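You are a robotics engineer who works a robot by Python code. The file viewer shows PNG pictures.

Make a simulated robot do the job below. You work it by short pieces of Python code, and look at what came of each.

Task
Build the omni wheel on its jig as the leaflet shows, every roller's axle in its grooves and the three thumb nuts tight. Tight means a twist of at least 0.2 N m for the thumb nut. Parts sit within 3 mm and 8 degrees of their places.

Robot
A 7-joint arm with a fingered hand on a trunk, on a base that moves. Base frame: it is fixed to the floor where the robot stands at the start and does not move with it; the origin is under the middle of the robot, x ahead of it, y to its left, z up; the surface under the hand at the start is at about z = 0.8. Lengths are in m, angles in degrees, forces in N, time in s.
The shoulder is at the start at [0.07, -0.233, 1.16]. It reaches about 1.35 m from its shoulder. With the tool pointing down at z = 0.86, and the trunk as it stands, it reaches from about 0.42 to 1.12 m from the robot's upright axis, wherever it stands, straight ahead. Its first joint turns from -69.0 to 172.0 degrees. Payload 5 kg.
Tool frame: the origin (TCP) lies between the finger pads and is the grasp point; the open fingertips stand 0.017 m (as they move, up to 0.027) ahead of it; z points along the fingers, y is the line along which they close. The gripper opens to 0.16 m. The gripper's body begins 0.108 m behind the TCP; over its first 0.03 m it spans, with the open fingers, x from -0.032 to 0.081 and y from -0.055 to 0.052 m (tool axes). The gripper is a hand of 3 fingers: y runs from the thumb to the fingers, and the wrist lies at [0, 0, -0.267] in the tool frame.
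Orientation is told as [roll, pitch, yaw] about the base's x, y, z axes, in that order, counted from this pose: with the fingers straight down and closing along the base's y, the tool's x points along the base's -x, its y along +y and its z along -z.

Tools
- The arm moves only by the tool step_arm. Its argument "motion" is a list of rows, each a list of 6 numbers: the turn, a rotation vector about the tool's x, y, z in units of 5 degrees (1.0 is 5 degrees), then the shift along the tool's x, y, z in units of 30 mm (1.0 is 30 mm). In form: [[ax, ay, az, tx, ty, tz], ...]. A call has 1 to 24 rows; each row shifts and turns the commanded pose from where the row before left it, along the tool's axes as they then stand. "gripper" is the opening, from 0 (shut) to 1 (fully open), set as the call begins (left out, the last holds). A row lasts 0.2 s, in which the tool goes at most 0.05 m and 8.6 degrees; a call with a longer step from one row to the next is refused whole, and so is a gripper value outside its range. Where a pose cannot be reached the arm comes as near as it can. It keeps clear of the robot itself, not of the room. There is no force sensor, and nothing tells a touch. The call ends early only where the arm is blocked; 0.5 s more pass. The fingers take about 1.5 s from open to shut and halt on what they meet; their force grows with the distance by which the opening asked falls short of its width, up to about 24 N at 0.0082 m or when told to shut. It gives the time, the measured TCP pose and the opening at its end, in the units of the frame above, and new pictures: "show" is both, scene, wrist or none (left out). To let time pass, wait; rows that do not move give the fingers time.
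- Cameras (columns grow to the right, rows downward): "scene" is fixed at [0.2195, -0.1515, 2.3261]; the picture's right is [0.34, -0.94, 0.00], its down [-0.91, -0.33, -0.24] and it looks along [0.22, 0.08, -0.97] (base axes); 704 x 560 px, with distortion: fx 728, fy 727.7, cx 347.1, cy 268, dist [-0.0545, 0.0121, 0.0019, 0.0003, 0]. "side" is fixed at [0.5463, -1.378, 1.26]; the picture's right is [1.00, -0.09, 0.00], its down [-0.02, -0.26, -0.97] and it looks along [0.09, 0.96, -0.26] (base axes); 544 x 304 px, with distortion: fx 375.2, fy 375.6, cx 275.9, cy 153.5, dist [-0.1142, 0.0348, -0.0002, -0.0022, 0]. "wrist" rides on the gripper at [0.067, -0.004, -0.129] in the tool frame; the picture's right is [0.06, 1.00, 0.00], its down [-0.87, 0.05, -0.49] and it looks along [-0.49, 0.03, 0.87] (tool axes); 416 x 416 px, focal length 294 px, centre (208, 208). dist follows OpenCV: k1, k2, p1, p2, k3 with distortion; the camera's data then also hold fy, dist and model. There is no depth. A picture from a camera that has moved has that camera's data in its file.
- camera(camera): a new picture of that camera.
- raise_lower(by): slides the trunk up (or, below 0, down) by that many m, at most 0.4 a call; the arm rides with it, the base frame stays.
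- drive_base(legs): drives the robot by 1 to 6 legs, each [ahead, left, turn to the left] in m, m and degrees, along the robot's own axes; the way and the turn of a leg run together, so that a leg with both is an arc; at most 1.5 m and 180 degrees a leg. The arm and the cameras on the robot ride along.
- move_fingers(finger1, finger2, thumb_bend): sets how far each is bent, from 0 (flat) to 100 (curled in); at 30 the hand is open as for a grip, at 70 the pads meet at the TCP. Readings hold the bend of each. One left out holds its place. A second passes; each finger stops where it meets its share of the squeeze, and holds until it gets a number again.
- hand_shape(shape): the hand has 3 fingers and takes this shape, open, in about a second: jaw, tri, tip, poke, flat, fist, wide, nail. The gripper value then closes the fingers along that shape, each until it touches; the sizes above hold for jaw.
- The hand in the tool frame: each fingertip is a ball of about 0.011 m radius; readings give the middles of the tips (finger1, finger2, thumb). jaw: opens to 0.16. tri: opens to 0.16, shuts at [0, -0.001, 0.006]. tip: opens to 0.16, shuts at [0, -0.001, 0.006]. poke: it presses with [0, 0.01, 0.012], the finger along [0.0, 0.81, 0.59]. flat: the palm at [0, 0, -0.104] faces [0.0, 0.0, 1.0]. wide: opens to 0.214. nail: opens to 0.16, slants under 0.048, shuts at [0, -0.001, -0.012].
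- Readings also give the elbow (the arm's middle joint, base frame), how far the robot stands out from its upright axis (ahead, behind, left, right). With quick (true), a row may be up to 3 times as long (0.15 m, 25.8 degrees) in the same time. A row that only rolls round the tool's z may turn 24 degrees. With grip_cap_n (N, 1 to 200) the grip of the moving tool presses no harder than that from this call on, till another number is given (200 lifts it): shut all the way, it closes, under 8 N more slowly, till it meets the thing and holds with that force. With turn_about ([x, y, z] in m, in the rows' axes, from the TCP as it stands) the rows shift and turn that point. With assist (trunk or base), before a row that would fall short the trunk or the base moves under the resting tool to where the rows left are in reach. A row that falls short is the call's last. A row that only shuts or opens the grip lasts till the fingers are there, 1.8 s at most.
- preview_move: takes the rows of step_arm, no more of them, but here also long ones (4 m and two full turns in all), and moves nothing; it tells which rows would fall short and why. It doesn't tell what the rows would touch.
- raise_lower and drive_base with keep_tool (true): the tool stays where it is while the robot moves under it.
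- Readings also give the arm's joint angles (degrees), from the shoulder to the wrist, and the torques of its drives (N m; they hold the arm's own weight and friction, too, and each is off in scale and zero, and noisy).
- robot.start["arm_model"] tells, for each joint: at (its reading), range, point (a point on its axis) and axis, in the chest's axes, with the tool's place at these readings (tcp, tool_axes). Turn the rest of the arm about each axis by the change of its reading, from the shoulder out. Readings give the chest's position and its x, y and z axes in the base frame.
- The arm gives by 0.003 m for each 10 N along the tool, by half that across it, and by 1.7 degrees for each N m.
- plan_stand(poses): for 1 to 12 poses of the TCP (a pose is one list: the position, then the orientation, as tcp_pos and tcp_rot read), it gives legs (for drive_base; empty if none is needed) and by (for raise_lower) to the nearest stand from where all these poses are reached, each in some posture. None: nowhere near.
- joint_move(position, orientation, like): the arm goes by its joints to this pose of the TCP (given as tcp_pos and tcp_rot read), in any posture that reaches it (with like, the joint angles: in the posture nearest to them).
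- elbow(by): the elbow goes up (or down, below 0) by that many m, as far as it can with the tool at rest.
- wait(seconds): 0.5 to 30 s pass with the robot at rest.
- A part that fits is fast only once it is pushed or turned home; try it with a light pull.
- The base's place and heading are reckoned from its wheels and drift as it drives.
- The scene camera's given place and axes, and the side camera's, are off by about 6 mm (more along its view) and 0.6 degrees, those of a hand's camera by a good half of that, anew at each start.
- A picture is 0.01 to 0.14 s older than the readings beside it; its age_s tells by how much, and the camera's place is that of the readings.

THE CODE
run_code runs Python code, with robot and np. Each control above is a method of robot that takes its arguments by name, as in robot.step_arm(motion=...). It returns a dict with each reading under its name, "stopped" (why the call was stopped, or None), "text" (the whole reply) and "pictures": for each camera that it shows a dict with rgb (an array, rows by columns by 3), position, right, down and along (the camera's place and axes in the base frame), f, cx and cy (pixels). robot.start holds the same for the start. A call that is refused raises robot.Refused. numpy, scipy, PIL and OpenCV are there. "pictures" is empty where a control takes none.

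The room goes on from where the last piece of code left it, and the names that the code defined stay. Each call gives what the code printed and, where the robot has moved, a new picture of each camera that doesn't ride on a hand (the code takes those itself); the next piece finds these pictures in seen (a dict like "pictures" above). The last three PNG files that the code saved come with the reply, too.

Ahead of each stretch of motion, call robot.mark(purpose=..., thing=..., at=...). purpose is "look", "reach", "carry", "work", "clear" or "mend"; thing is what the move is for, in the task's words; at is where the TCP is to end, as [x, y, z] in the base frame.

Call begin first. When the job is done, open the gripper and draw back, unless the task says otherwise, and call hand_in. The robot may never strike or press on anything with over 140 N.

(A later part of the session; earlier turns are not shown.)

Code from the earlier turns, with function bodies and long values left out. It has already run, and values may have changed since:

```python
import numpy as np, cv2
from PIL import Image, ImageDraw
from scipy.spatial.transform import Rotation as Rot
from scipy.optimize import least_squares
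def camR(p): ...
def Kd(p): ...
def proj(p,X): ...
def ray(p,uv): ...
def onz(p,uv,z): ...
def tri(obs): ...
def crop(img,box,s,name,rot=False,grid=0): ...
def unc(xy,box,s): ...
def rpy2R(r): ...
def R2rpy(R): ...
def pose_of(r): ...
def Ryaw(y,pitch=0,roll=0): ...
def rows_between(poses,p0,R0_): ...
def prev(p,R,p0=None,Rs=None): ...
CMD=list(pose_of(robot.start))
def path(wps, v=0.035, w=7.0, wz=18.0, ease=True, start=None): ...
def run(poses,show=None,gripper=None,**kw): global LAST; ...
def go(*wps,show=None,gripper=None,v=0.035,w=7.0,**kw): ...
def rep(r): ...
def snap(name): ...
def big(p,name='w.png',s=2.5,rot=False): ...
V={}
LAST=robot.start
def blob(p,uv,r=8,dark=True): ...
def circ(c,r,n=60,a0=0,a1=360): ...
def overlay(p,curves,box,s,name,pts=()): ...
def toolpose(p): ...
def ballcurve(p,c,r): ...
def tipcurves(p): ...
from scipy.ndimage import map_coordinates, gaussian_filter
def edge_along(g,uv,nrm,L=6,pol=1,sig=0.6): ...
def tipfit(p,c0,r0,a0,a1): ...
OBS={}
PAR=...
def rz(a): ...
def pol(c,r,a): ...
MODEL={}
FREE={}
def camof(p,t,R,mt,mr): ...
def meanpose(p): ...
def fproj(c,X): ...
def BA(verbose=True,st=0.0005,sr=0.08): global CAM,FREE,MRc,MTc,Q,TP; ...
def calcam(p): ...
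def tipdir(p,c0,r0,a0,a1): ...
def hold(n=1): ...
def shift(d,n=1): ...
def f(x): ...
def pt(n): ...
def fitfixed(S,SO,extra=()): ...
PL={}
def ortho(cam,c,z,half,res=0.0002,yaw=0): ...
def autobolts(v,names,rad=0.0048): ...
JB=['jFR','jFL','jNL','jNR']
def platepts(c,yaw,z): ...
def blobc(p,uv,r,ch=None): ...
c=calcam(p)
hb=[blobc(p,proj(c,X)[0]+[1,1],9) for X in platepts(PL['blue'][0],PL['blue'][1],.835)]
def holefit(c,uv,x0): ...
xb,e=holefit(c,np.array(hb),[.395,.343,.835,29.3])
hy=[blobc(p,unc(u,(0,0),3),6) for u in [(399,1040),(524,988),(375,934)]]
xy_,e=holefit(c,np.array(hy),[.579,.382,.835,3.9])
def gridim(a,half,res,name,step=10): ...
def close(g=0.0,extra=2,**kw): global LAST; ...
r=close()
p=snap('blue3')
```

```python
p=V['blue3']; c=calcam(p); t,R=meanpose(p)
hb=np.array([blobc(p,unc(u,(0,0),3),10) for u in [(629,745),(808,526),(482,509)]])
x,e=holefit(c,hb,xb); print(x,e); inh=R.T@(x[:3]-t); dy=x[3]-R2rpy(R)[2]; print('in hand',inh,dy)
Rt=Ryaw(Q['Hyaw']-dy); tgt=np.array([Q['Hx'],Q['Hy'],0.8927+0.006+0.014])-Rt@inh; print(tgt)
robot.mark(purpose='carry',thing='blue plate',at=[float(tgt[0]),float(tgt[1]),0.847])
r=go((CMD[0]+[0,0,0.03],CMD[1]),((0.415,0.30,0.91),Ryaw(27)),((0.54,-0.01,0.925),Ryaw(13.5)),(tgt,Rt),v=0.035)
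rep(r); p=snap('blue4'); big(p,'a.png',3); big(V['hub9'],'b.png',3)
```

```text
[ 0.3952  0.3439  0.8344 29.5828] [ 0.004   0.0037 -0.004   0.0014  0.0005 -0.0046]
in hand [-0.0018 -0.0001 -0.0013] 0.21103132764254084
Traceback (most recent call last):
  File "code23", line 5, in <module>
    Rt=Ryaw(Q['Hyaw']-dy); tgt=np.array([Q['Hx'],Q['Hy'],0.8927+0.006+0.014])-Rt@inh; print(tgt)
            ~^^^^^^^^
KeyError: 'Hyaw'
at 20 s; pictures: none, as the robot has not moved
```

```python
s=BA(st=0.0007)
Rt=Ryaw(Q['Hyaw']-dy); tgt=np.array([Q['Hx'],Q['Hy'],0.8927+0.006+0.014])-Rt@inh; print(tgt)
robot.mark(purpose='carry',thing='blue plate',at=[float(tgt[0]),float(tgt[1]),0.847])
r=go((CMD[0]+[0,0,0.03],CMD[1]),((0.415,0.30,0.91),Ryaw(27)),((0.54,-0.01,0.925),Ryaw(13.5)),(tgt,Rt),v=0.035)
rep(r); p=snap('blue4'); big(p,'a.png',3); big(V['hub9'],'b.png',3)
```

```text
mount mm [ 0.4704 -2.0691 -2.1179] [0.4449 0.5456 0.6536] deg [ 0.223   0.354  -0.1173] [0.0998 0.1409 0.1298] cost 16.822295215185193 179
{'jx': (np.float64(0.5536), np.float64(0.0005)), 'jy': (np.float64(-0.0417), np.float64(0.0005)), 'jz': (np.float64(0.8113), np.float64(0.0011)), 'jyaw': (np.float64(12.5267), np.float64(0.15)), 'jb': (np.float64(0.056), np.float64(0.0002)), 'hx': (np.float64(0.6995), np.float64(0.0007)), 'hy': (np.float64(-0.0003), np.float64(0.0005)), 'hyaw': (np.float64(5.1413), np.float64(0.2728)), 'hr': (np.float64(0.0299), np.float64(0.0002)), 'hs': (np.float64(0.8688), np.float64(0.001)), 'hp': (np.float64(0.8561), np.float64(0.0011)), 'Hx': (np.float64(0.5533), np.float64(0.0005)), 'Hy': (np.float64(-0.0418), np.float64(0.0005)), 'Hyaw': (np.float64(12.7161), np.float64(0.2745)), 'Hdz': (np.float64(0.0249), np.float64(0.0007))}
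[ 0.5515 -0.0421  0.9114]
t 24.5 tcp [0.5504, -0.0437, 0.9108] [-0.4, -0.3, 12.6] err mm [-1.1 -1.6 -0.6] w 0.1388 bend [36.0, 36.0, 36.0]
  tips [[0.0144, 0.0781, 0.0073], [-0.0149, 0.0789, 0.0071], [-0.0004, -0.0808, 0.0049]]
  q [123.8, 24.6, -113.9, 130.4, -64.3, 17.4, 90.6] tau [28.25, -1.49, 11.14, -2.48, 0.06, 0.2, 0.03]
at 25 s; pictures: scene, side, a.png, b.png
```

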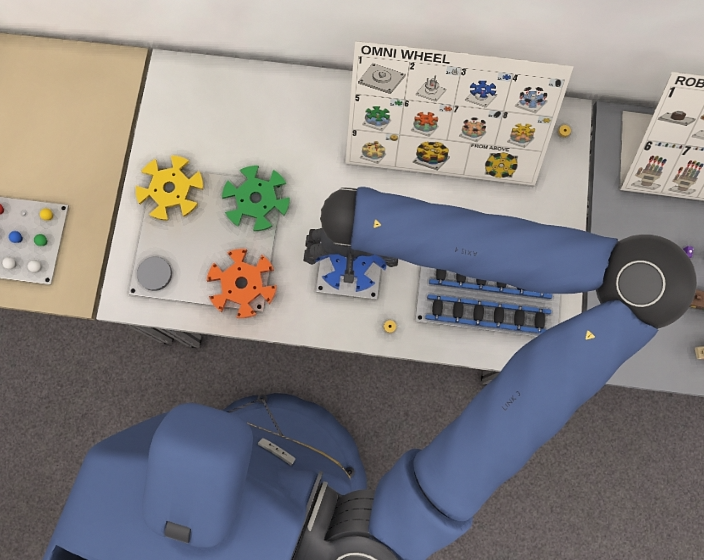

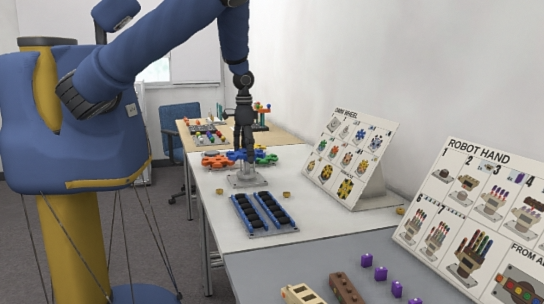

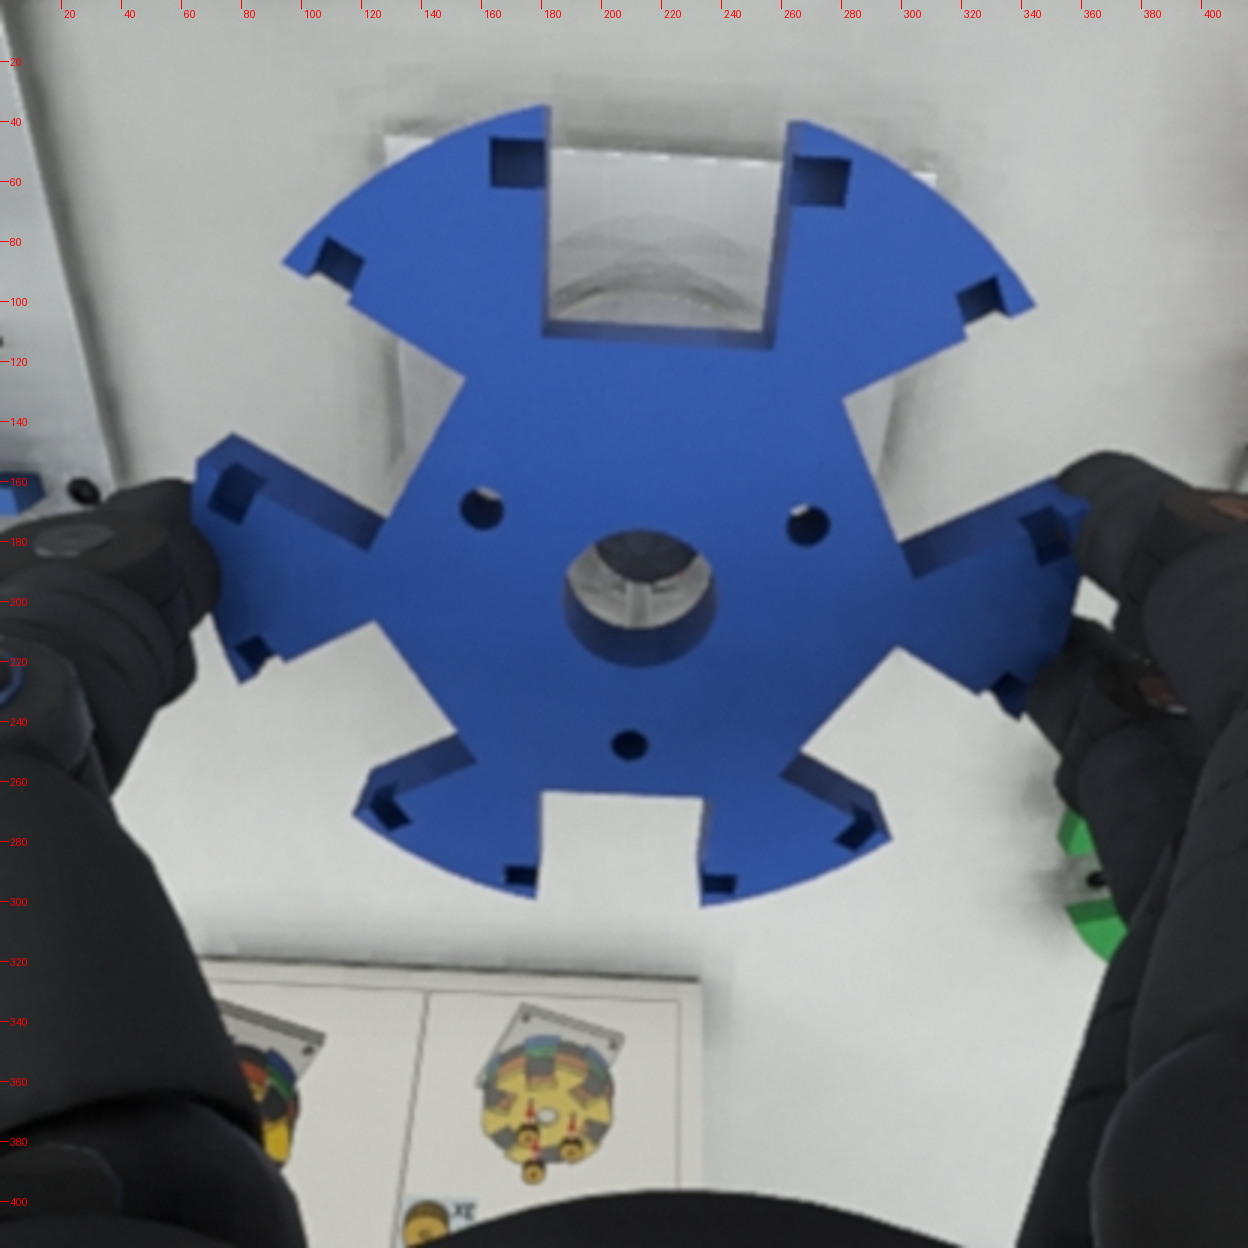

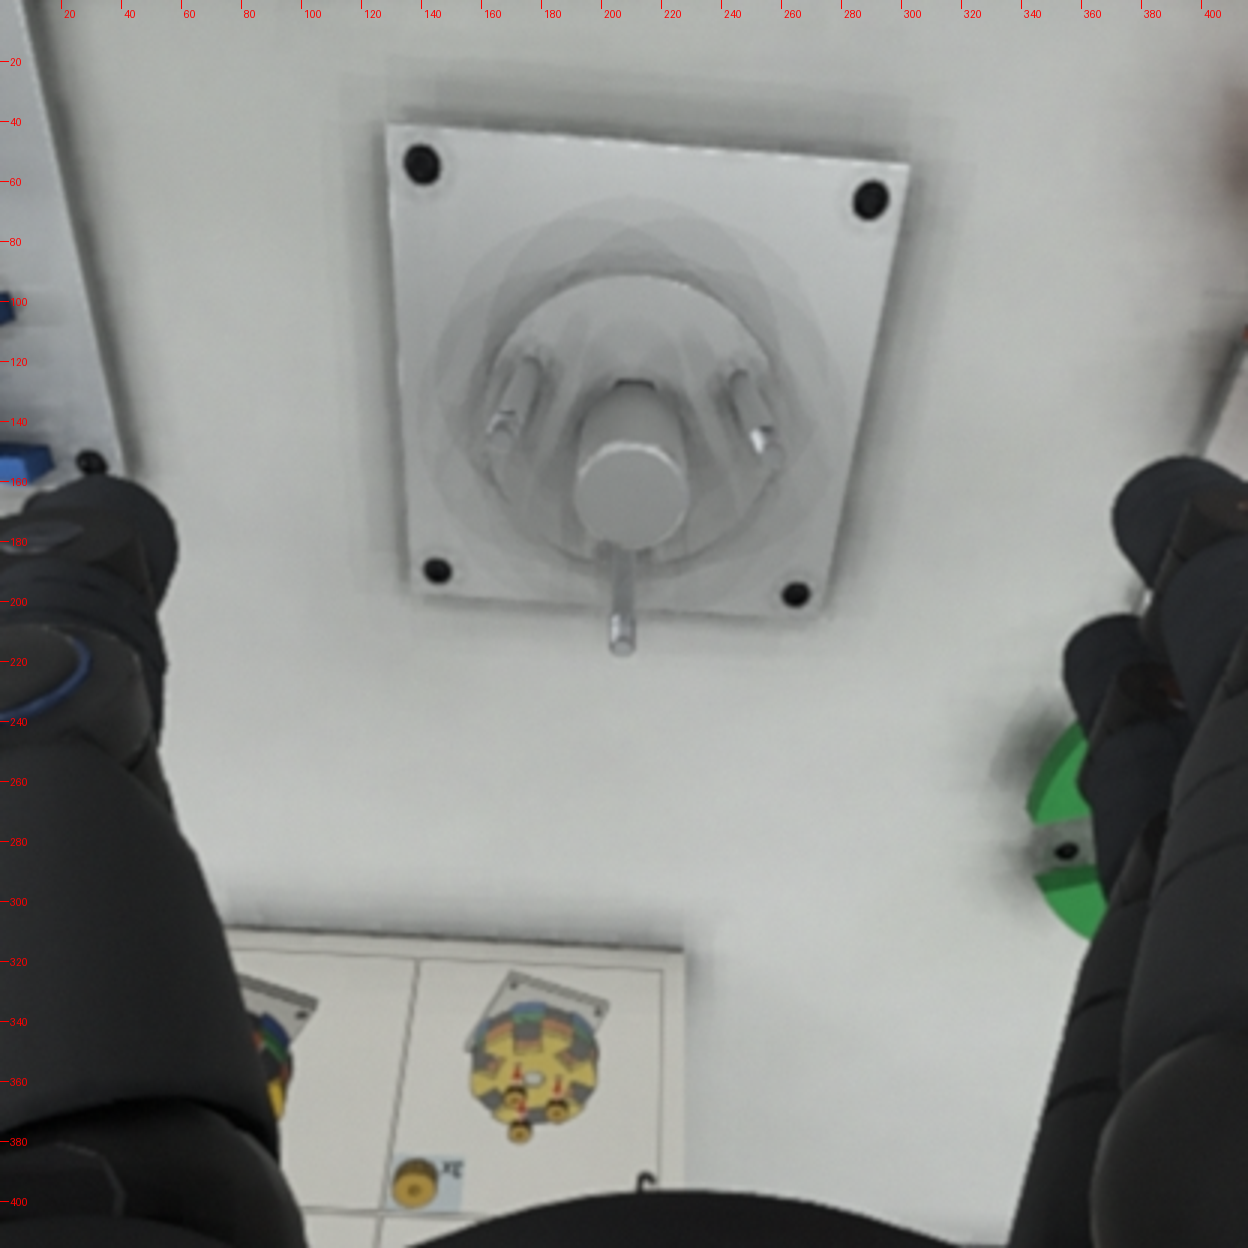

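```python
from scipy.optimize import minimize
GR={}
def gray(v):
    if v not in GR: GR[v]=gaussian_filter(V[v]['rgb'].astype(float).mean(2),0.5)
    return GR[v]
def cam(v): return CAM[v] if v in CAM else calcam(V[v])
PATCH={}  # name->(refview,normal,half)
def patchmatch(n,v,search=4):
    v0,nrm,half=PATCH[n]; X=pt(n); a=np.cross(nrm,[0.3,1,0.1]); a/=np.linalg.norm(a); b=np.cross(nrm,a)
    g=np.linspace(-half,half,21); G=np.array([X+a*i+b*j for i in g for j in g if i*i+j*j<=half*half])
    u0=proj(cam(v0),G)-proj(cam(v0),X)+OBS[v0,n][0]; uc=proj(cam(v),X)[0]; u1=proj(cam(v),G)
    if u1.min()<2 or u1.max()>413: return None,0
    t=map_coordinates(gray(v0),u0.T[::-1],order=1); t=(t-t.mean())/t.std()
    def ncc(d):
        w=map_coordinates(gray(v),(u1+d).T[::-1],order=1,mode='nearest'); return -np.mean(t*(w-w.mean()))/(w.std()+1e-6)
    best=min(((ncc(np.array([i,j])),i,j) for i in np.arange(-search,search+.1,1) for j in np.arange(-search,search+.1,1)))
    s=minimize(ncc,best[1:],method='Nelder-Mead',options=dict(xatol=.02,initial_simplex=np.array(best[1:])+np.array([[0,0],[.5,0],[0,.5]])))
    return uc+s.x,-s.fun
LF=dict(L1=[(535,878),(424,854),(533,1079)],L2=[(624,777),(480,797),(598,1012)],L3=[(205,825),(226,802),(301,1014)],L4=[(499,763),(407,776),(514,986)])
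for n,(a,b,c_) in LF.items():
    X,e=tri([(CAM['hub1'],unc(a,(0,0),3)),(CAM['jig1'],unc(b,(0,0),2.5)),(CAM['hub9'],unc(c_,(0,0),3))]); FREE[n]=X; print(n,X,e); OBS['jig1',n]=(unc(b,(0,0),2.5),.25)
Lp=np.array([FREE[n] for n in LF]); ln=np.linalg.svd(Lp-Lp.mean(0))[2][2]; ln*=np.sign(ln[2]); print(ln)
for n in LF: PATCH[n]=('jig1',ln,0.007)
def automatch(v,names,thr=0.88,sg=.3):
    out=[]
    for n in names:
        if PATCH[n][0]==v: continue
        u,q=patchmatch(n,v)
        if u is not None and q>thr: OBS[v,n]=(u,sg); out.append((n,np.round(u-proj(cam(v),pt(n))[0],1).tolist(),round(q,2)))
    print(v,out)
for v in ['start','hub1','hub9','blue4']: automatch(v,LF)
# tray bolt, rack bolt, jig corners
FREE['trFR']=onz(CAM['jig1'],blob(V['jig1'],(350.5,260.5),6),0.805)[0]; OBS['jig1','trFR']=(blob(V['jig1'],(350.5,260.5),6),.3); OBS['hub9','trFR']=(blob(V['hub9'],(355,283),5),.3)
OBS['blue4','rkFL']=(blob(V['blue4'],(27.5,163.3),7),.35)
for n,xy in dict(jcNR=(387,124),jcNL=(910,163)).items():
    u=unc(xy,(0,0),3); FREE[n]=onz(CAM['hub9'],u,0.810)[0]
ims=[]
for v,bxs in [('hub9',[(118,30,142,54),(290,42,314,66)]),('blue4',[(118,34,142,58),(298,46,322,70)]),('hub7',[(82,30,106,54),(328,44,352,68)]),('hub8',[(80,28,104,52),(338,48,362,72)])]:
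    ims.append(np.vstack([np.array(Image.fromarray(V[v]['rgb']).crop(b).resize((336,336),Image.BICUBIC)) for b in bxs]))
Image.fromarray(np.hstack(ims)).save('a.png')
crop(V['blue4']['rgb'],(145,155,285,230),10,'b.png',grid=10)
```

```text
L1 [ 0.8068 -0.0052  0.847 ] [array([ 0.28, -0.07]), array([-0.1 , -0.13]), array([-0.1 ,  0.17])]
L2 [0.7832 0.0143 0.8299] [array([-0.56,  0.22]), array([ 0.03, -0.24]), array([0.37, 0.11])]
L3 [ 0.8183 -0.0983  0.8306] [array([ 0.48, -0.34]), array([-0.21,  0.04]), array([-0.14,  0.22])]
L4 [ 0.7929 -0.0196  0.8182] [array([ 0.37, -0.22]), array([0.04, 0.14]), array([-0.31,  0.01])]
[-0.7963 -0.2257  0.5612]
start [('L1', [0.4, -0.3], np.float64(0.98)), ('L2', [-0.5, 2.6], np.float64(0.9)), ('L3', [0.3, 0.1], np.float64(0.95)), ('L4', [0.0, 0.1], np.float64(0.94))]
hub1 [('L1', [-0.1, 0.1], np.float64(0.97)), ('L2', [0.0, 2.2], np.float64(0.92)), ('L3', [-0.3, -0.3], np.float64(0.99)), ('L4', [-0.5, -0.3], np.float64(0.97))]
hub9 [('L1', [0.3, -0.3], np.float64(1.0)), ('L2', [-0.1, -0.2], np.float64(0.94)), ('L3', [0.4, -0.5], np.float64(1.0)), ('L4', [0.2, -0.6], np.float64(0.99))]
blue4 [('L1', [0.3, 0.6], np.float64(0.98)), ('L2', [0.0, 0.3], np.float64(0.94)), ('L3', [0.4, 0.3], np.float64(0.99)), ('L4', [0.2, 0.1], np.float64(0.98))]
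at 25 s; pictures: a.png, b.png
```

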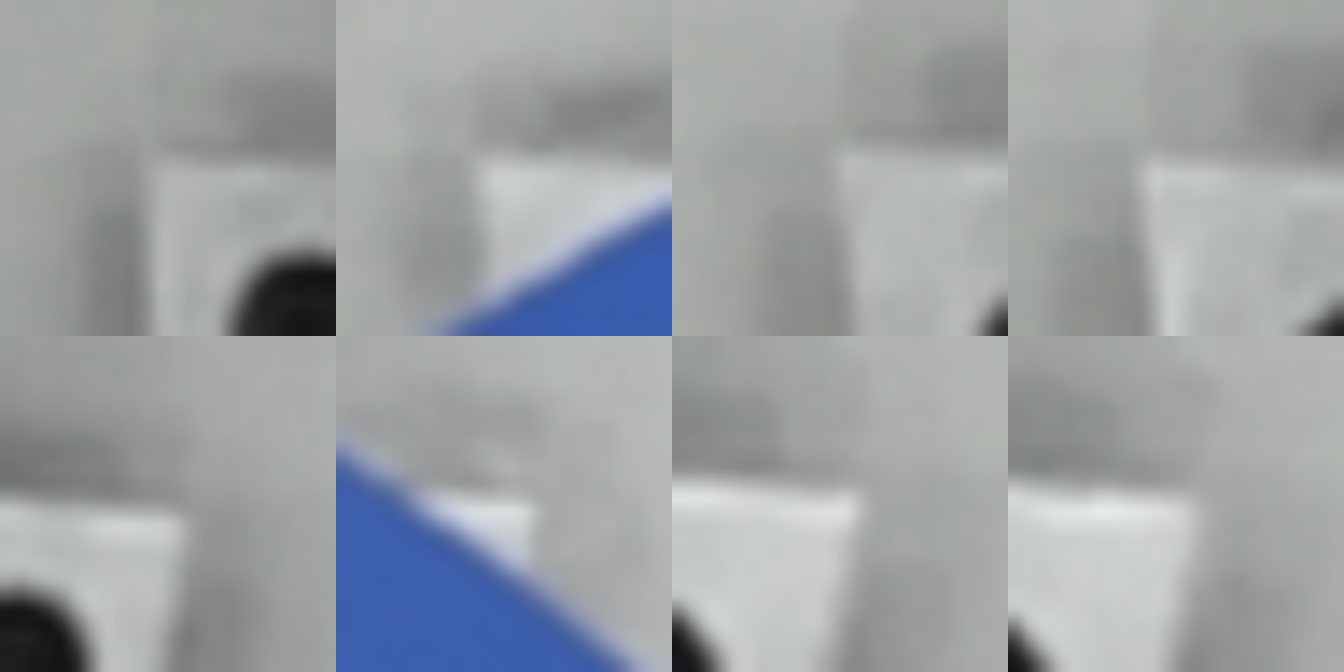

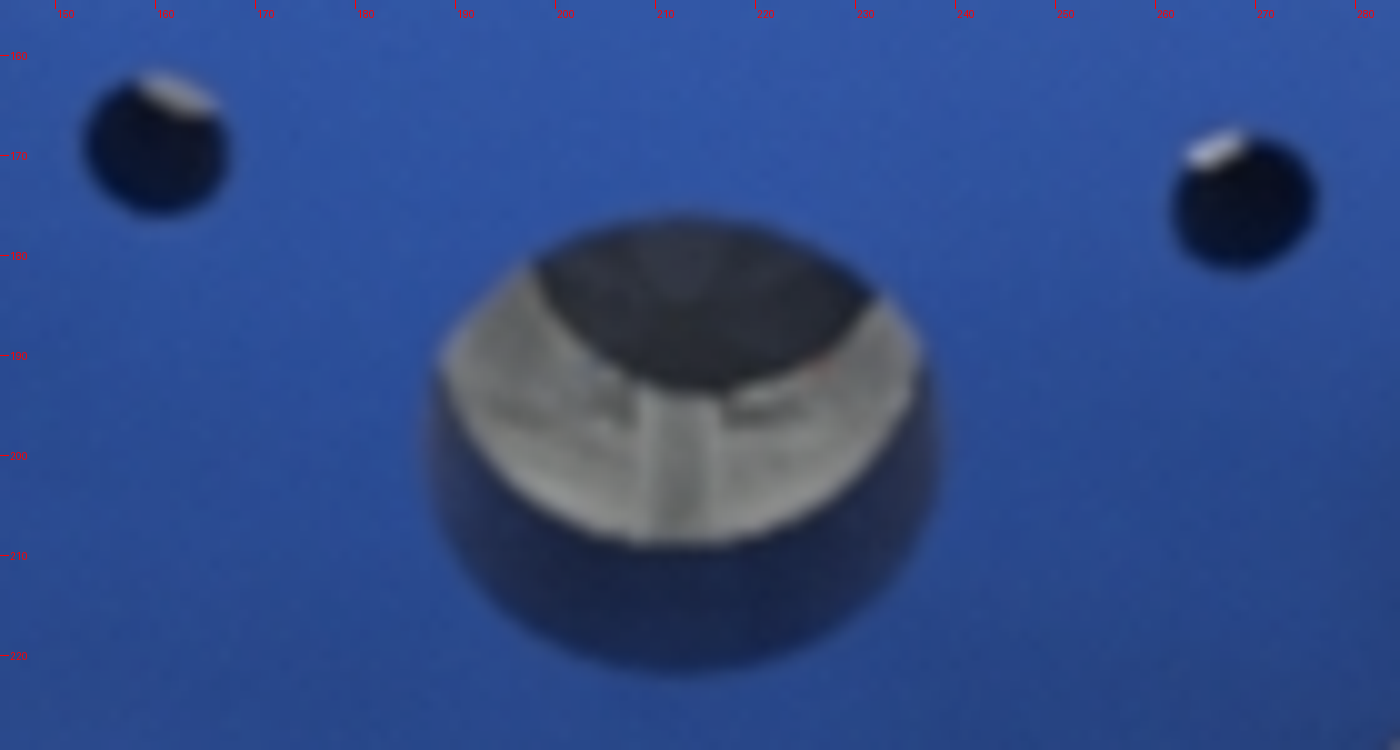

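```python
for k in [('start','L2'),('hub1','L2')]: OBS.pop(k)
for v,(bx0,bx1),(a,b),off in [('hub9',[(118,30),(290,42)],[(149,160),(188,512)],0),('blue4',[(118,34),(298,46)],[(478,158),(536,500)],336),('hub7',[(82,30),(328,44)],[(838,150),(861,488)],672),('hub8',[(80,28),(338,48)],[(1140,160),(1197,498)],1008)]:
    OBS[v,'jcNR']=(unc((a[0]-off,a[1]),bx0,14),.35); OBS[v,'jcNL']=(unc((b[0]-off,b[1]-336),bx1,14),.35)
s=BA(st=0.0007)
def plate_edges(arm_aligned,Ro=.0728,nf=.042,hw=.0165):
    P_=[];N=[]
    def add(p,n): P_.append([p[0],p[1],0]); N.append([n[0],n[1],0])
    for a in np.arange(0,360,15): d=pol([0,0,0],1,a); add(d*.0128,-d)
    for i in range(3):
        for a in np.arange(0,360,30): d=pol([0,0,0],1,a); add(pol([0,0,0],.03,120*i)+d*.0035,-d)
    for k in range(6):
        R=rz(60*k+(30 if arm_aligned else 0))
        for y in np.linspace(-.012,.012,5): add(R@[nf,y,0],R@[1,0,0])
        for x in np.linspace(.046,.058,4):
            for sgn in (1,-1): add(R@[x,sgn*hw,0],R@[0,-sgn,0])
        for a in np.linspace(17,43,7): d=R@pol([0,0,0],1,a); add(d*Ro,d)
    return np.array(P_),np.array(N)
def coloredge(img,uv,n,L=3.0):
    ts=np.arange(-L-1.5,L+1.51,.25); out=[];ok=[]
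    for q,m in zip(uv,n):
        xs=q[0]+ts*m[0]; ys=q[1]+ts*m[1]
        col=np.stack([map_coordinates(img[:,:,k],[ys,xs],order=1,mode='nearest') for k in range(3)],1)
        col=gaussian_filter(col,(1.5,0)); d=np.linalg.norm(np.gradient(col,ts,axis=0),axis=1)
        w=d*np.exp(-ts**2/(2*(L*0.8)**2)); i=int(np.argmax(w[6:-6]))+6
        while 1<i<len(ts)-2 and max(d[i-1],d[i+1])>d[i]: i+=1 if d[i+1]>d[i-1] else -1
        den=d[i-1]-2*d[i]+d[i+1]; o_=0.5*(d[i-1]-d[i+1])/den if den<0 else 0
        out.append(q+(ts[i]+np.clip(o_,-1,1)*.25)*m); ok.append(d[i]>5 and 2<q[0]<413 and 2<q[1]<413)
    return np.array(out),np.array(ok)
def platefit(c,x0,arm_aligned,tilt_sd=2.0,mask=None,Ls=(4,2.5,1.5)):
    P_,N=plate_edges(arm_aligned); img=c['rgb'].astype(float); x=np.r_[x0,0.]
    def T(x): return Rot.from_euler('zxy',[x[5],x[3],x[4]],degrees=True).as_matrix()
    for L in Ls:
        X=P_@T(x).T+x[:3]; uv=proj(c,X); tg=proj(c,X+np.cross([0,0,1],N)@T(x).T*1e-4)-uv; n=np.c_[tg[:,1],-tg[:,0]]; n/=np.linalg.norm(n,axis=1)[:,None]
        n*=np.sign(((proj(c,X+N@T(x).T*1e-4)-uv)*n).sum(1))[:,None]
        e,ok=coloredge(img,uv,n,L)
        if mask is not None: ok&=mask(P_,uv)
        def f(x): return np.r_[(((proj(c,P_@T(x).T+x[:3])-e)*n).sum(1)+x[6])[ok]/0.3,x[3:5]/tilt_sd]
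        s=least_squares(f,x,x_scale=[.001]*3+[1]*4,loss='cauchy'); x=s.x
    print('  fit',x,'n',ok.sum(),'med px',np.median(np.abs(s.fun[:-2]))*.3)
    return x,P_@T(x).T+x[:3],T(x)
def dots(c,X,name,box=(0,0,416,416),s=3,curves=()):
    im=overlay(c,curves,box,s,None); d=ImageDraw.Draw(im)
    for u,v in (proj(c,X)-np.array(box[:2])+.5)*s: d.ellipse([u-1.5,v-1.5,u+1.5,v+1.5],fill=(255,0,255))
    if name: im.save(name)
    return im
c=CAM['blue4']; t,R=TP['blue4']; print('tcp',t,R2rpy(R),(t-CMD[0])*1000)
x,X,Tm=platefit(c,[*(t+R@inh),0,0,12.7],False)
Hc=np.array([Q['Hx'],Q['Hy']]); bot=x[:3]-Tm[:,2]*0.014; print('plate bottom-hub',(bot[:2]-Hc)*1000,bot[2],x[5]-Q['Hyaw'])
dots(c,X,'a.png')
overlay(c,[circ(pt('post'),.0112),circ(bot,.0128)]+[np.array([pol([*Hc,z],.03,Q['Hyaw'])+rz(Q['Hyaw'])@[0,sg*.003,0] for z in (.834,.89)]) for sg in (1,-1)],(145,155,285,230),10,'b.png')
```

```text
mount mm [ 0.4862 -1.9399 -2.1247] [0.442 0.54  0.652] deg [ 0.2196  0.3944 -0.1333] [0.0982 0.1382 0.1276] cost 23.654157036391705 264
{'jx': (np.float64(0.5537), np.float64(0.0005)), 'jy': (np.float64(-0.0417), np.float64(0.0005)), 'jz': (np.float64(0.8113), np.float64(0.0011)), 'jyaw': (np.float64(12.4976), np.float64(0.1457)), 'jb': (np.float64(0.0561), np.float64(0.0002)), 'hx': (np.float64(0.6996), np.float64(0.0006)), 'hy': (np.float64(-0.0002), np.float64(0.0005)), 'hyaw': (np.float64(5.1325), np.float64(0.272)), 'hr': (np.float64(0.0299), np.float64(0.0002)), 'hs': (np.float64(0.8686), np.float64(0.001)), 'hp': (np.float64(0.856), np.float64(0.001)), 'Hx': (np.float64(0.5533), np.float64(0.0005)), 'Hy': (np.float64(-0.0418), np.float64(0.0005)), 'Hyaw': (np.float64(12.6828), np.float64(0.2705)), 'Hdz': (np.float64(0.0251), np.float64(0.0006))}
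tcp [ 0.5504 -0.0443  0.9113] [-0.3356 -0.2271 12.6229] [-1.1038 -2.1434 -0.0925]
  fit [ 0.5522 -0.0439  0.9125 -0.128  -0.8029 12.7759 -0.3437] n 173 med px 0.25877602790927545
plate bottom-hub [-0.8614 -2.0825] 0.8984808367736294 0.09318266049917234
at 25 s; pictures: a.png, b.png
```

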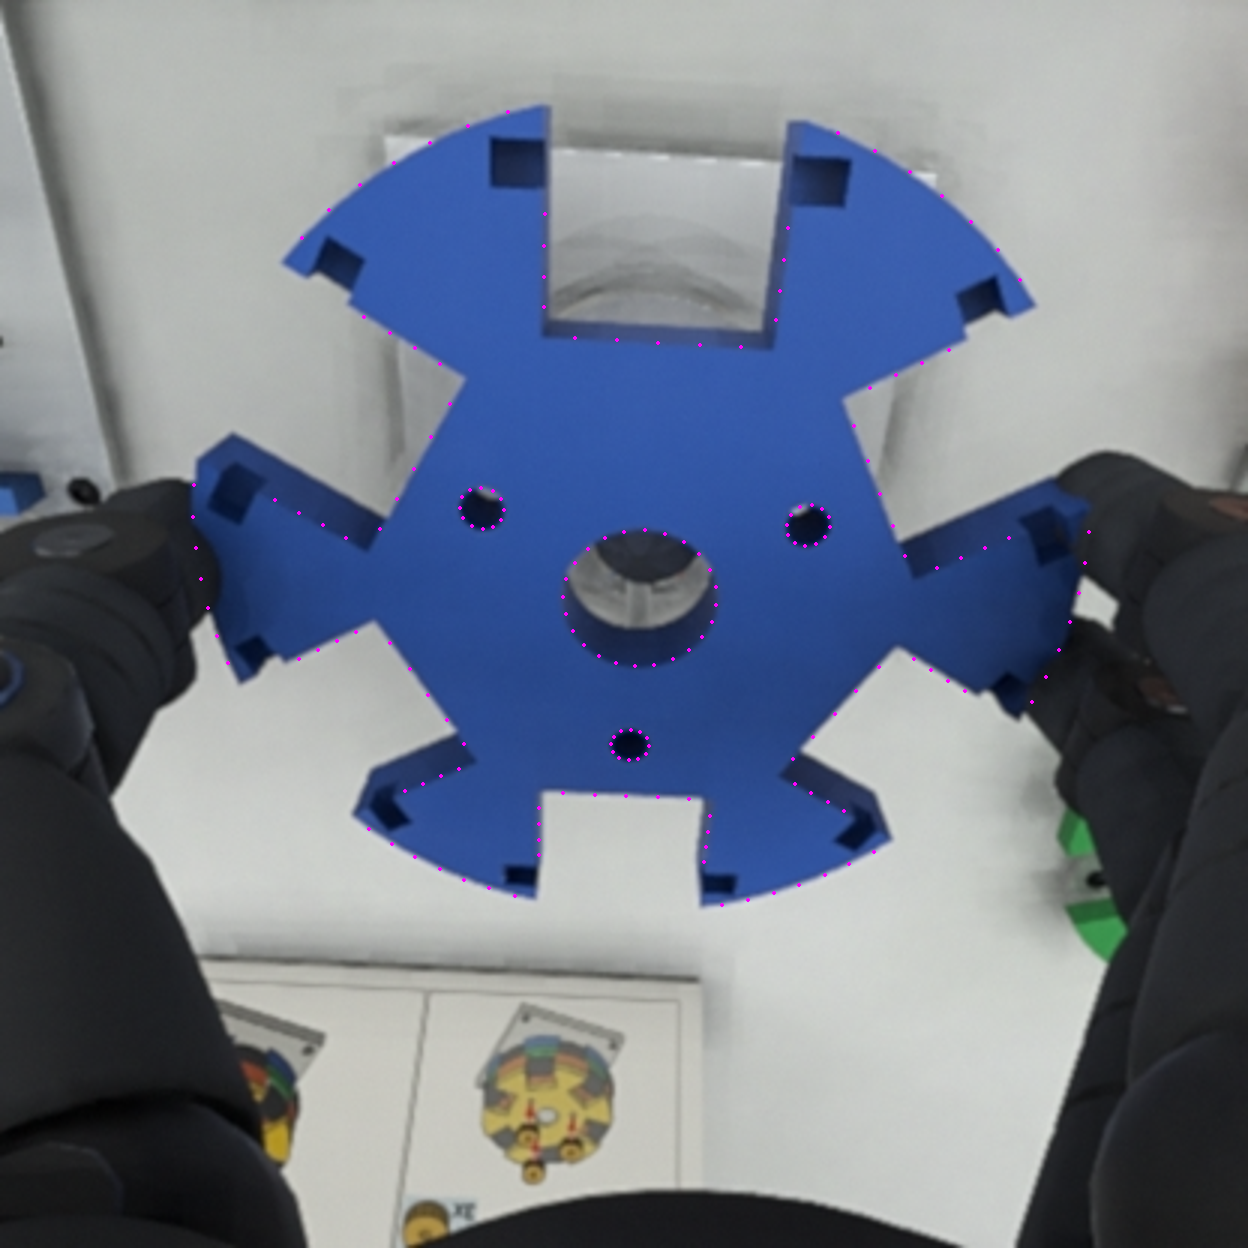

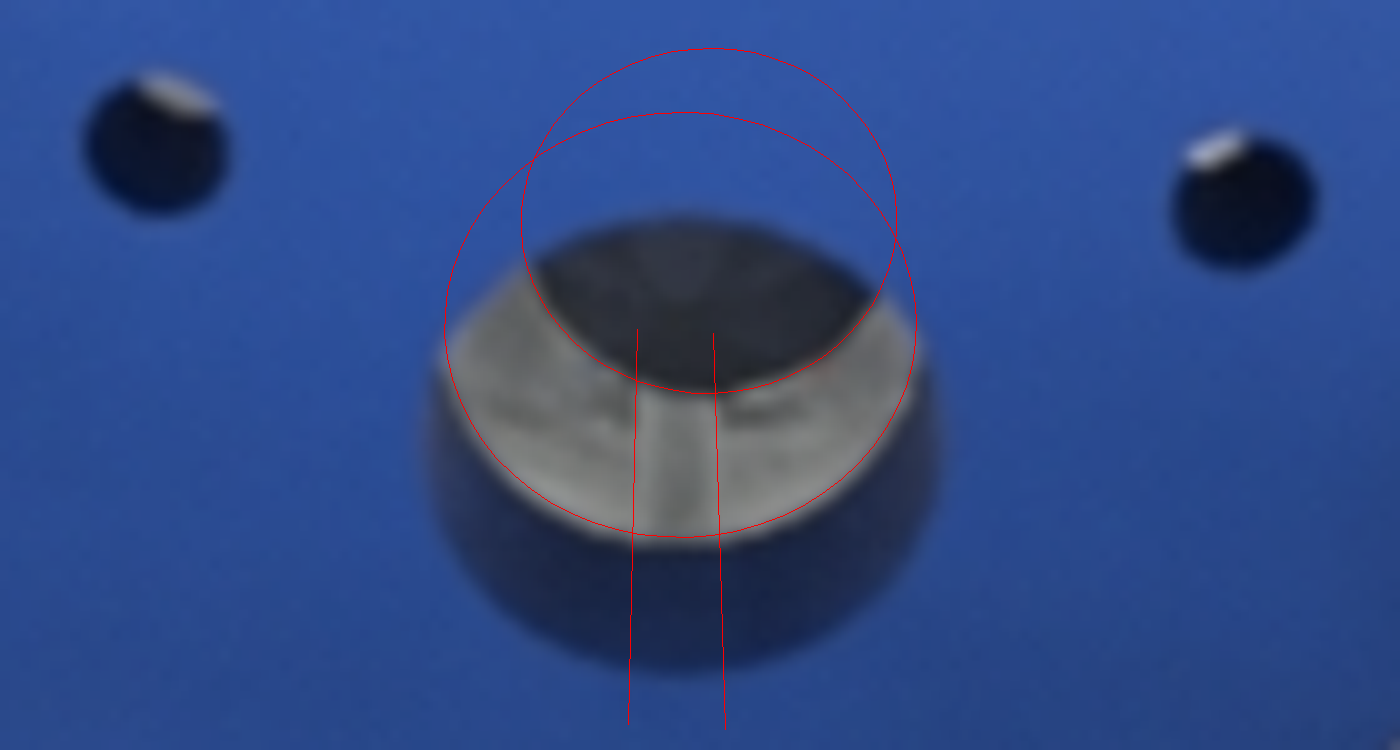

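```python
def adjust(pivot,dpos,drot=(0,0,0)):
    dR=Rot.from_euler('xyz',drot,degrees=True).as_matrix(); return (CMD[0]+np.array(dpos)+(dR-np.eye(3))@(CMD[0]-pivot),dR@CMD[1])
q=adjust(bot,(.0009,.0021,-.004),(0.1,0.7,-0.1))
r=run([q]); rep(r); p=snap('blue5')
def cornerfit(v,n,d1,d2):
    # corner of a bright plate: two edges running from the corner along d1, d2 (world)
    c=cam(v); g=gray(v); X=pt(n); u0=proj(c,X)[0]; A=[];B_=[]
    for d,o_ in((d1,d2),(d2,d1)):
        uv=proj(c,[X+d*t for t in (.0012,.0018,.0024)]); tg=uv[-1]-uv[0]; tg/=np.linalg.norm(tg); nn=np.array([tg[1],-tg[0]]); nn*=np.sign(nn@(proj(c,X+o_*.002)[0]-u0))
        e,st=edge_along(g,uv,[nn]*3,L=3.5,pol=1); A.append(nn); B_.append(np.median(e@nn))
    return np.linalg.solve(A,B_)
ex,ey=rz(12.5)[:,0],rz(12.5)[:,1]
for v in ['hub9','blue4','hub8']: print(v,cornerfit(v,'jcNR',ex,ey)-OBS[v,'jcNR'][0],cornerfit(v,'jcNL',ex,-ey)-OBS[v,'jcNL'][0])
def locate(v,verbose=True,st=0.0008,sr=0.09):
    t0,R0_=meanpose(V[v]); ob=[(pt(n),uv,sg) for (w,n),(uv,sg) in OBS.items() if w==v]
    def mk(x):
        t=t0+x[:3]*st; R=Rot.from_rotvec(x[3:]*sr,degrees=True).as_matrix()@R0_; c=camof(V[v],t,R,MTc,MRc); c['cx']=c['cy']=207.5; return c,t,R
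    def f(x):
        c=mk(x)[0]; return np.concatenate([(fproj(c,X)-uv)/sg for X,uv,sg in ob]+[x])
    s=least_squares(f,np.zeros(6),loss='soft_l1',f_scale=2); c,t,R=mk(s.x); CAM[v]=c; TP[v]=(t,R)
    if verbose: print(v,'n',len(ob),'maxres',np.abs(s.fun).max().round(1),'tcp',t,R2rpy(R).round(2),'vs cmd',((t-V[v]['cmd'][0])*1000).round(2))
    return c
v='blue5'; automatch(v,LF); locate(v)
OBS[v,'jcNR']=(cornerfit(v,'jcNR',ex,ey),.35); OBS[v,'jcNL']=(cornerfit(v,'jcNL',ex,-ey),.4); c=locate(v)
inh6=TP['blue4'][1].T@(x[:3]-TP['blue4'][0]); t,R=TP[v]
x,X,Tm=platefit(c,[*(t+R@inh6),0,0,12.7],False)
bot=x[:3]-Tm[:,2]*0.013; print('plate bottom-hub',(bot[:2]-Hc)*1000,bot[2],x[5]-Q['Hyaw'])
def hubcurves(): return [circ(pt('post'),.0112)]+[np.array([pol([*Hc,z],.03,Q['Hyaw'])+rz(Q['Hyaw'])@[0,sg*.003,0] for z in (.834,.89)]) for sg in (1,-1)]
overlay(c,hubcurves()+[circ(bot,.0128)],(145,155,285,230),10,'b.png'); dots(c,X,'a.png')
```

```text
t 25.2 tcp [0.5538, -0.0409, 0.9068] [0.1, 0.5, 12.6] err mm [ 1.2 -0.9 -0.6] w 0.1388 bend [36.0, 36.0, 36.0]
  tips [[0.0144, 0.0781, 0.0073], [-0.0149, 0.0789, 0.0071], [-0.0004, -0.0808, 0.0049]]
  q [123.2, 24.6, -114.0, 129.8, -64.0, 17.6, 90.2] tau [28.41, -1.01, 11.5, -1.85, 0.15, 0.07, 0.06]
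hub9 [-0.1358 -0.0473] [0.024  0.2259]
blue4 [ 0.0248 -0.1168] [0.1414 0.1537]
hub8 [-0.1935 -0.1188] [0.6537 0.1025]
blue5 [('L1', [0.3, 0.6], np.float64(0.99)), ('L2', [0.3, 0.5], np.float64(0.94)), ('L3', [0.4, 0.7], np.float64(1.0)), ('L4', [0.4, 0.6], np.float64(0.98))]
blue5 n 4 maxres 0.5 tcp [ 0.5525 -0.041   0.9066] [ 0.08  0.48 12.62] vs cmd [-0.08 -0.92 -0.75]
blue5 n 6 maxres 0.8 tcp [ 0.5522 -0.0411  0.907 ] [ 0.09  0.51 12.64] vs cmd [-0.37 -1.06 -0.35]
  fit [ 0.554  -0.0407  0.9082  0.1273 -0.0099 12.7991 -0.3679] n 175 med px 0.269946371705715
plate bottom-hub [0.7392 1.1428] 0.8952213571797717 0.11637478301176785
at 25 s; pictures: scene, side, b.png, a.png
```

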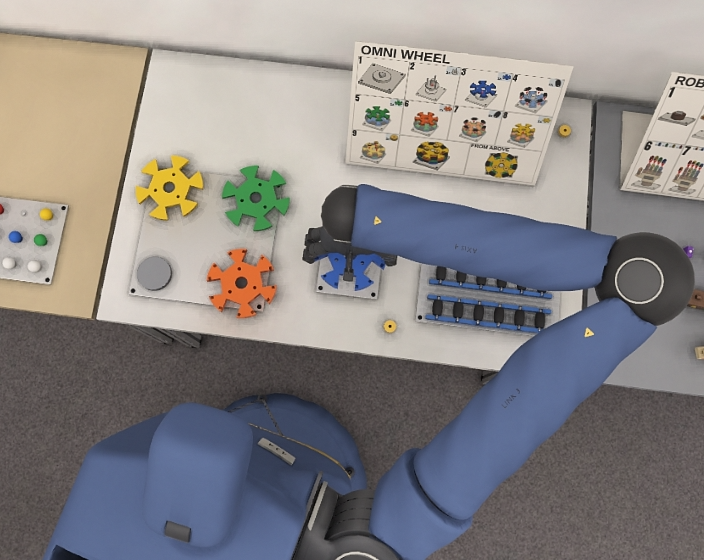

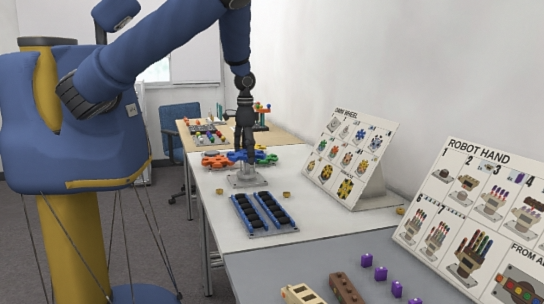

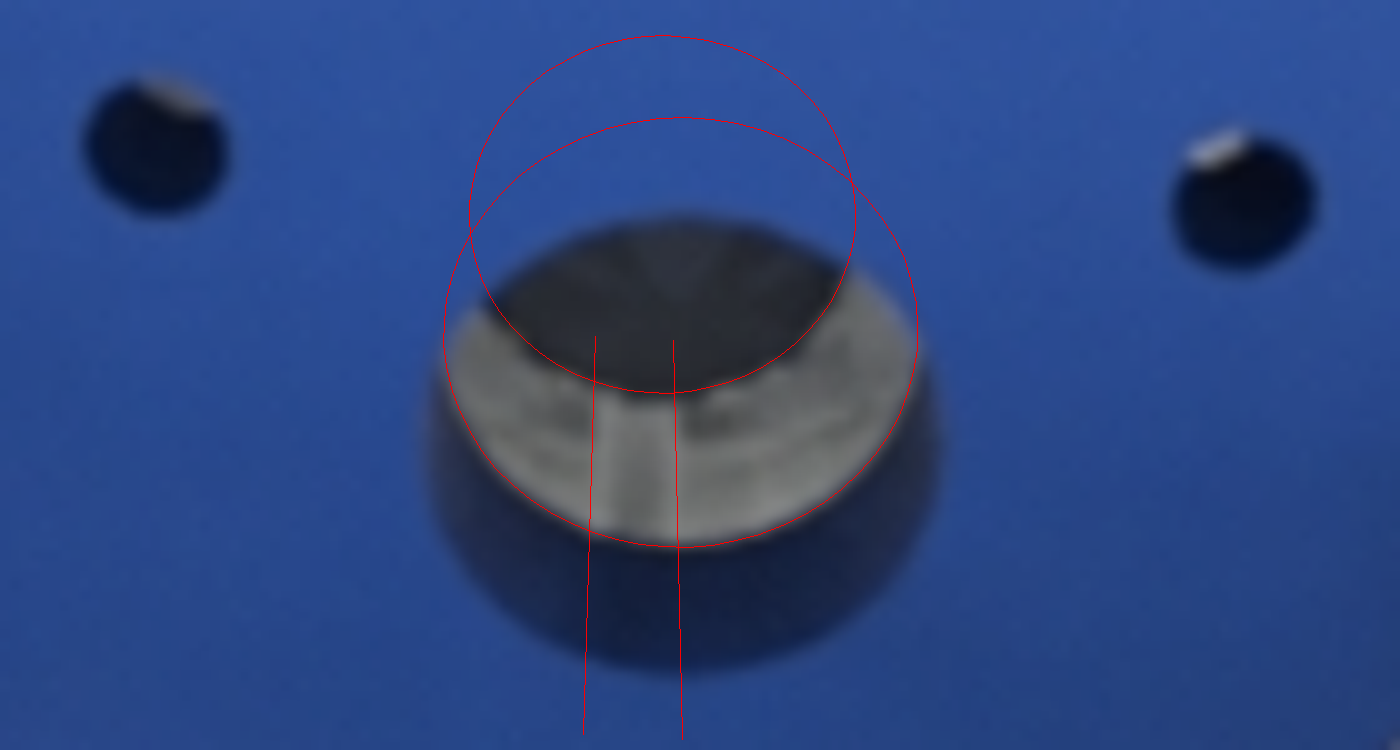

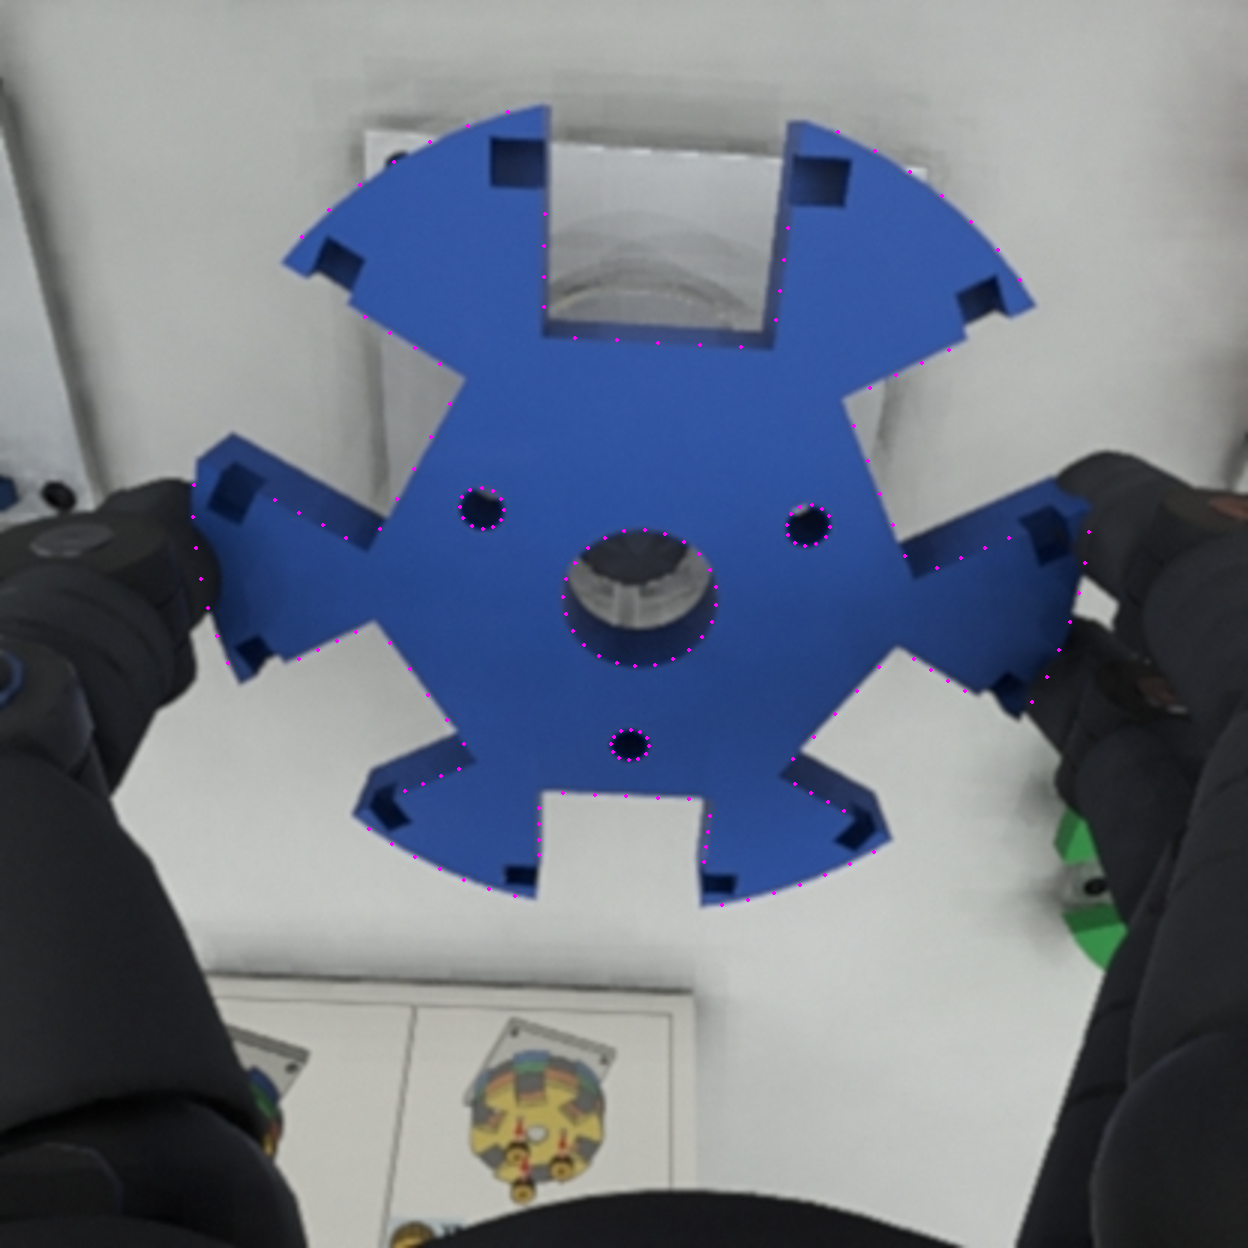

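```python
p0=CMD[0]+np.array([-.0005,-.0008,0])
r=run([(p0+np.array([0,0,-d]),CMD[1].copy()) for d in (0.001,0.003,0.006,0.010)]); rep(r); v='blue6'; p=snap(v)
automatch(v,LF); locate(v)
OBS[v,'jcNR']=(cornerfit(v,'jcNR',ex,ey),.35); OBS[v,'jcNL']=(cornerfit(v,'jcNL',ex,-ey),.4); c=locate(v); t,R=TP[v]
x,X,Tm=platefit(c,[*(t+R@inh6),0,0,12.7],False)
bot=x[:3]-Tm[:,2]*0.013; print('plate bottom-hub',(bot[:2]-Hc)*1000,bot[2],x[5]-Q['Hyaw'])
overlay(c,hubcurves()+[circ(bot,.0128)],(145,155,285,265),9,'b.png')
```

```text
t 26.2 tcp [0.551, -0.0422, 0.8963] [0.1, 0.5, 12.6] err mm [-1.1 -1.4 -1.1] w 0.1388 bend [36.0, 36.0, 36.0]
  tips [[0.0144, 0.0781, 0.0073], [-0.0149, 0.0789, 0.0071], [-0.0004, -0.0808, 0.0049]]
  q [122.6, 24.3, -114.8, 130.0, -63.3, 16.4, 90.4] tau [29.4, -0.71, 11.03, -1.61, 0.22, 0.12, 0.06]
blue6 [('L1', [-0.4, -1.4], np.float64(0.99)), ('L2', [-0.4, -1.3], np.float64(0.94)), ('L3', [-0.2, -1.3], np.float64(0.99)), ('L4', [-0.3, -1.2], np.float64(0.99))]
blue6 n 4 maxres 1.1 tcp [ 0.5514 -0.0417  0.8979] [ 0.12  0.44 12.65] vs cmd [-0.73 -0.89  0.56]
blue6 n 6 maxres 1.2 tcp [ 0.5514 -0.0417  0.8981] [ 0.13  0.47 12.66] vs cmd [-0.7  -0.9   0.69]
  fit [ 0.5533 -0.0413  0.8992  0.1558  0.0822 12.6869 -0.2082] n 175 med px 0.2541174642110333
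plate bottom-hub [-0.0119  0.5079] 0.8862038905585167 0.004101192966713185
at 26 s; pictures: scene, side, b.png
```

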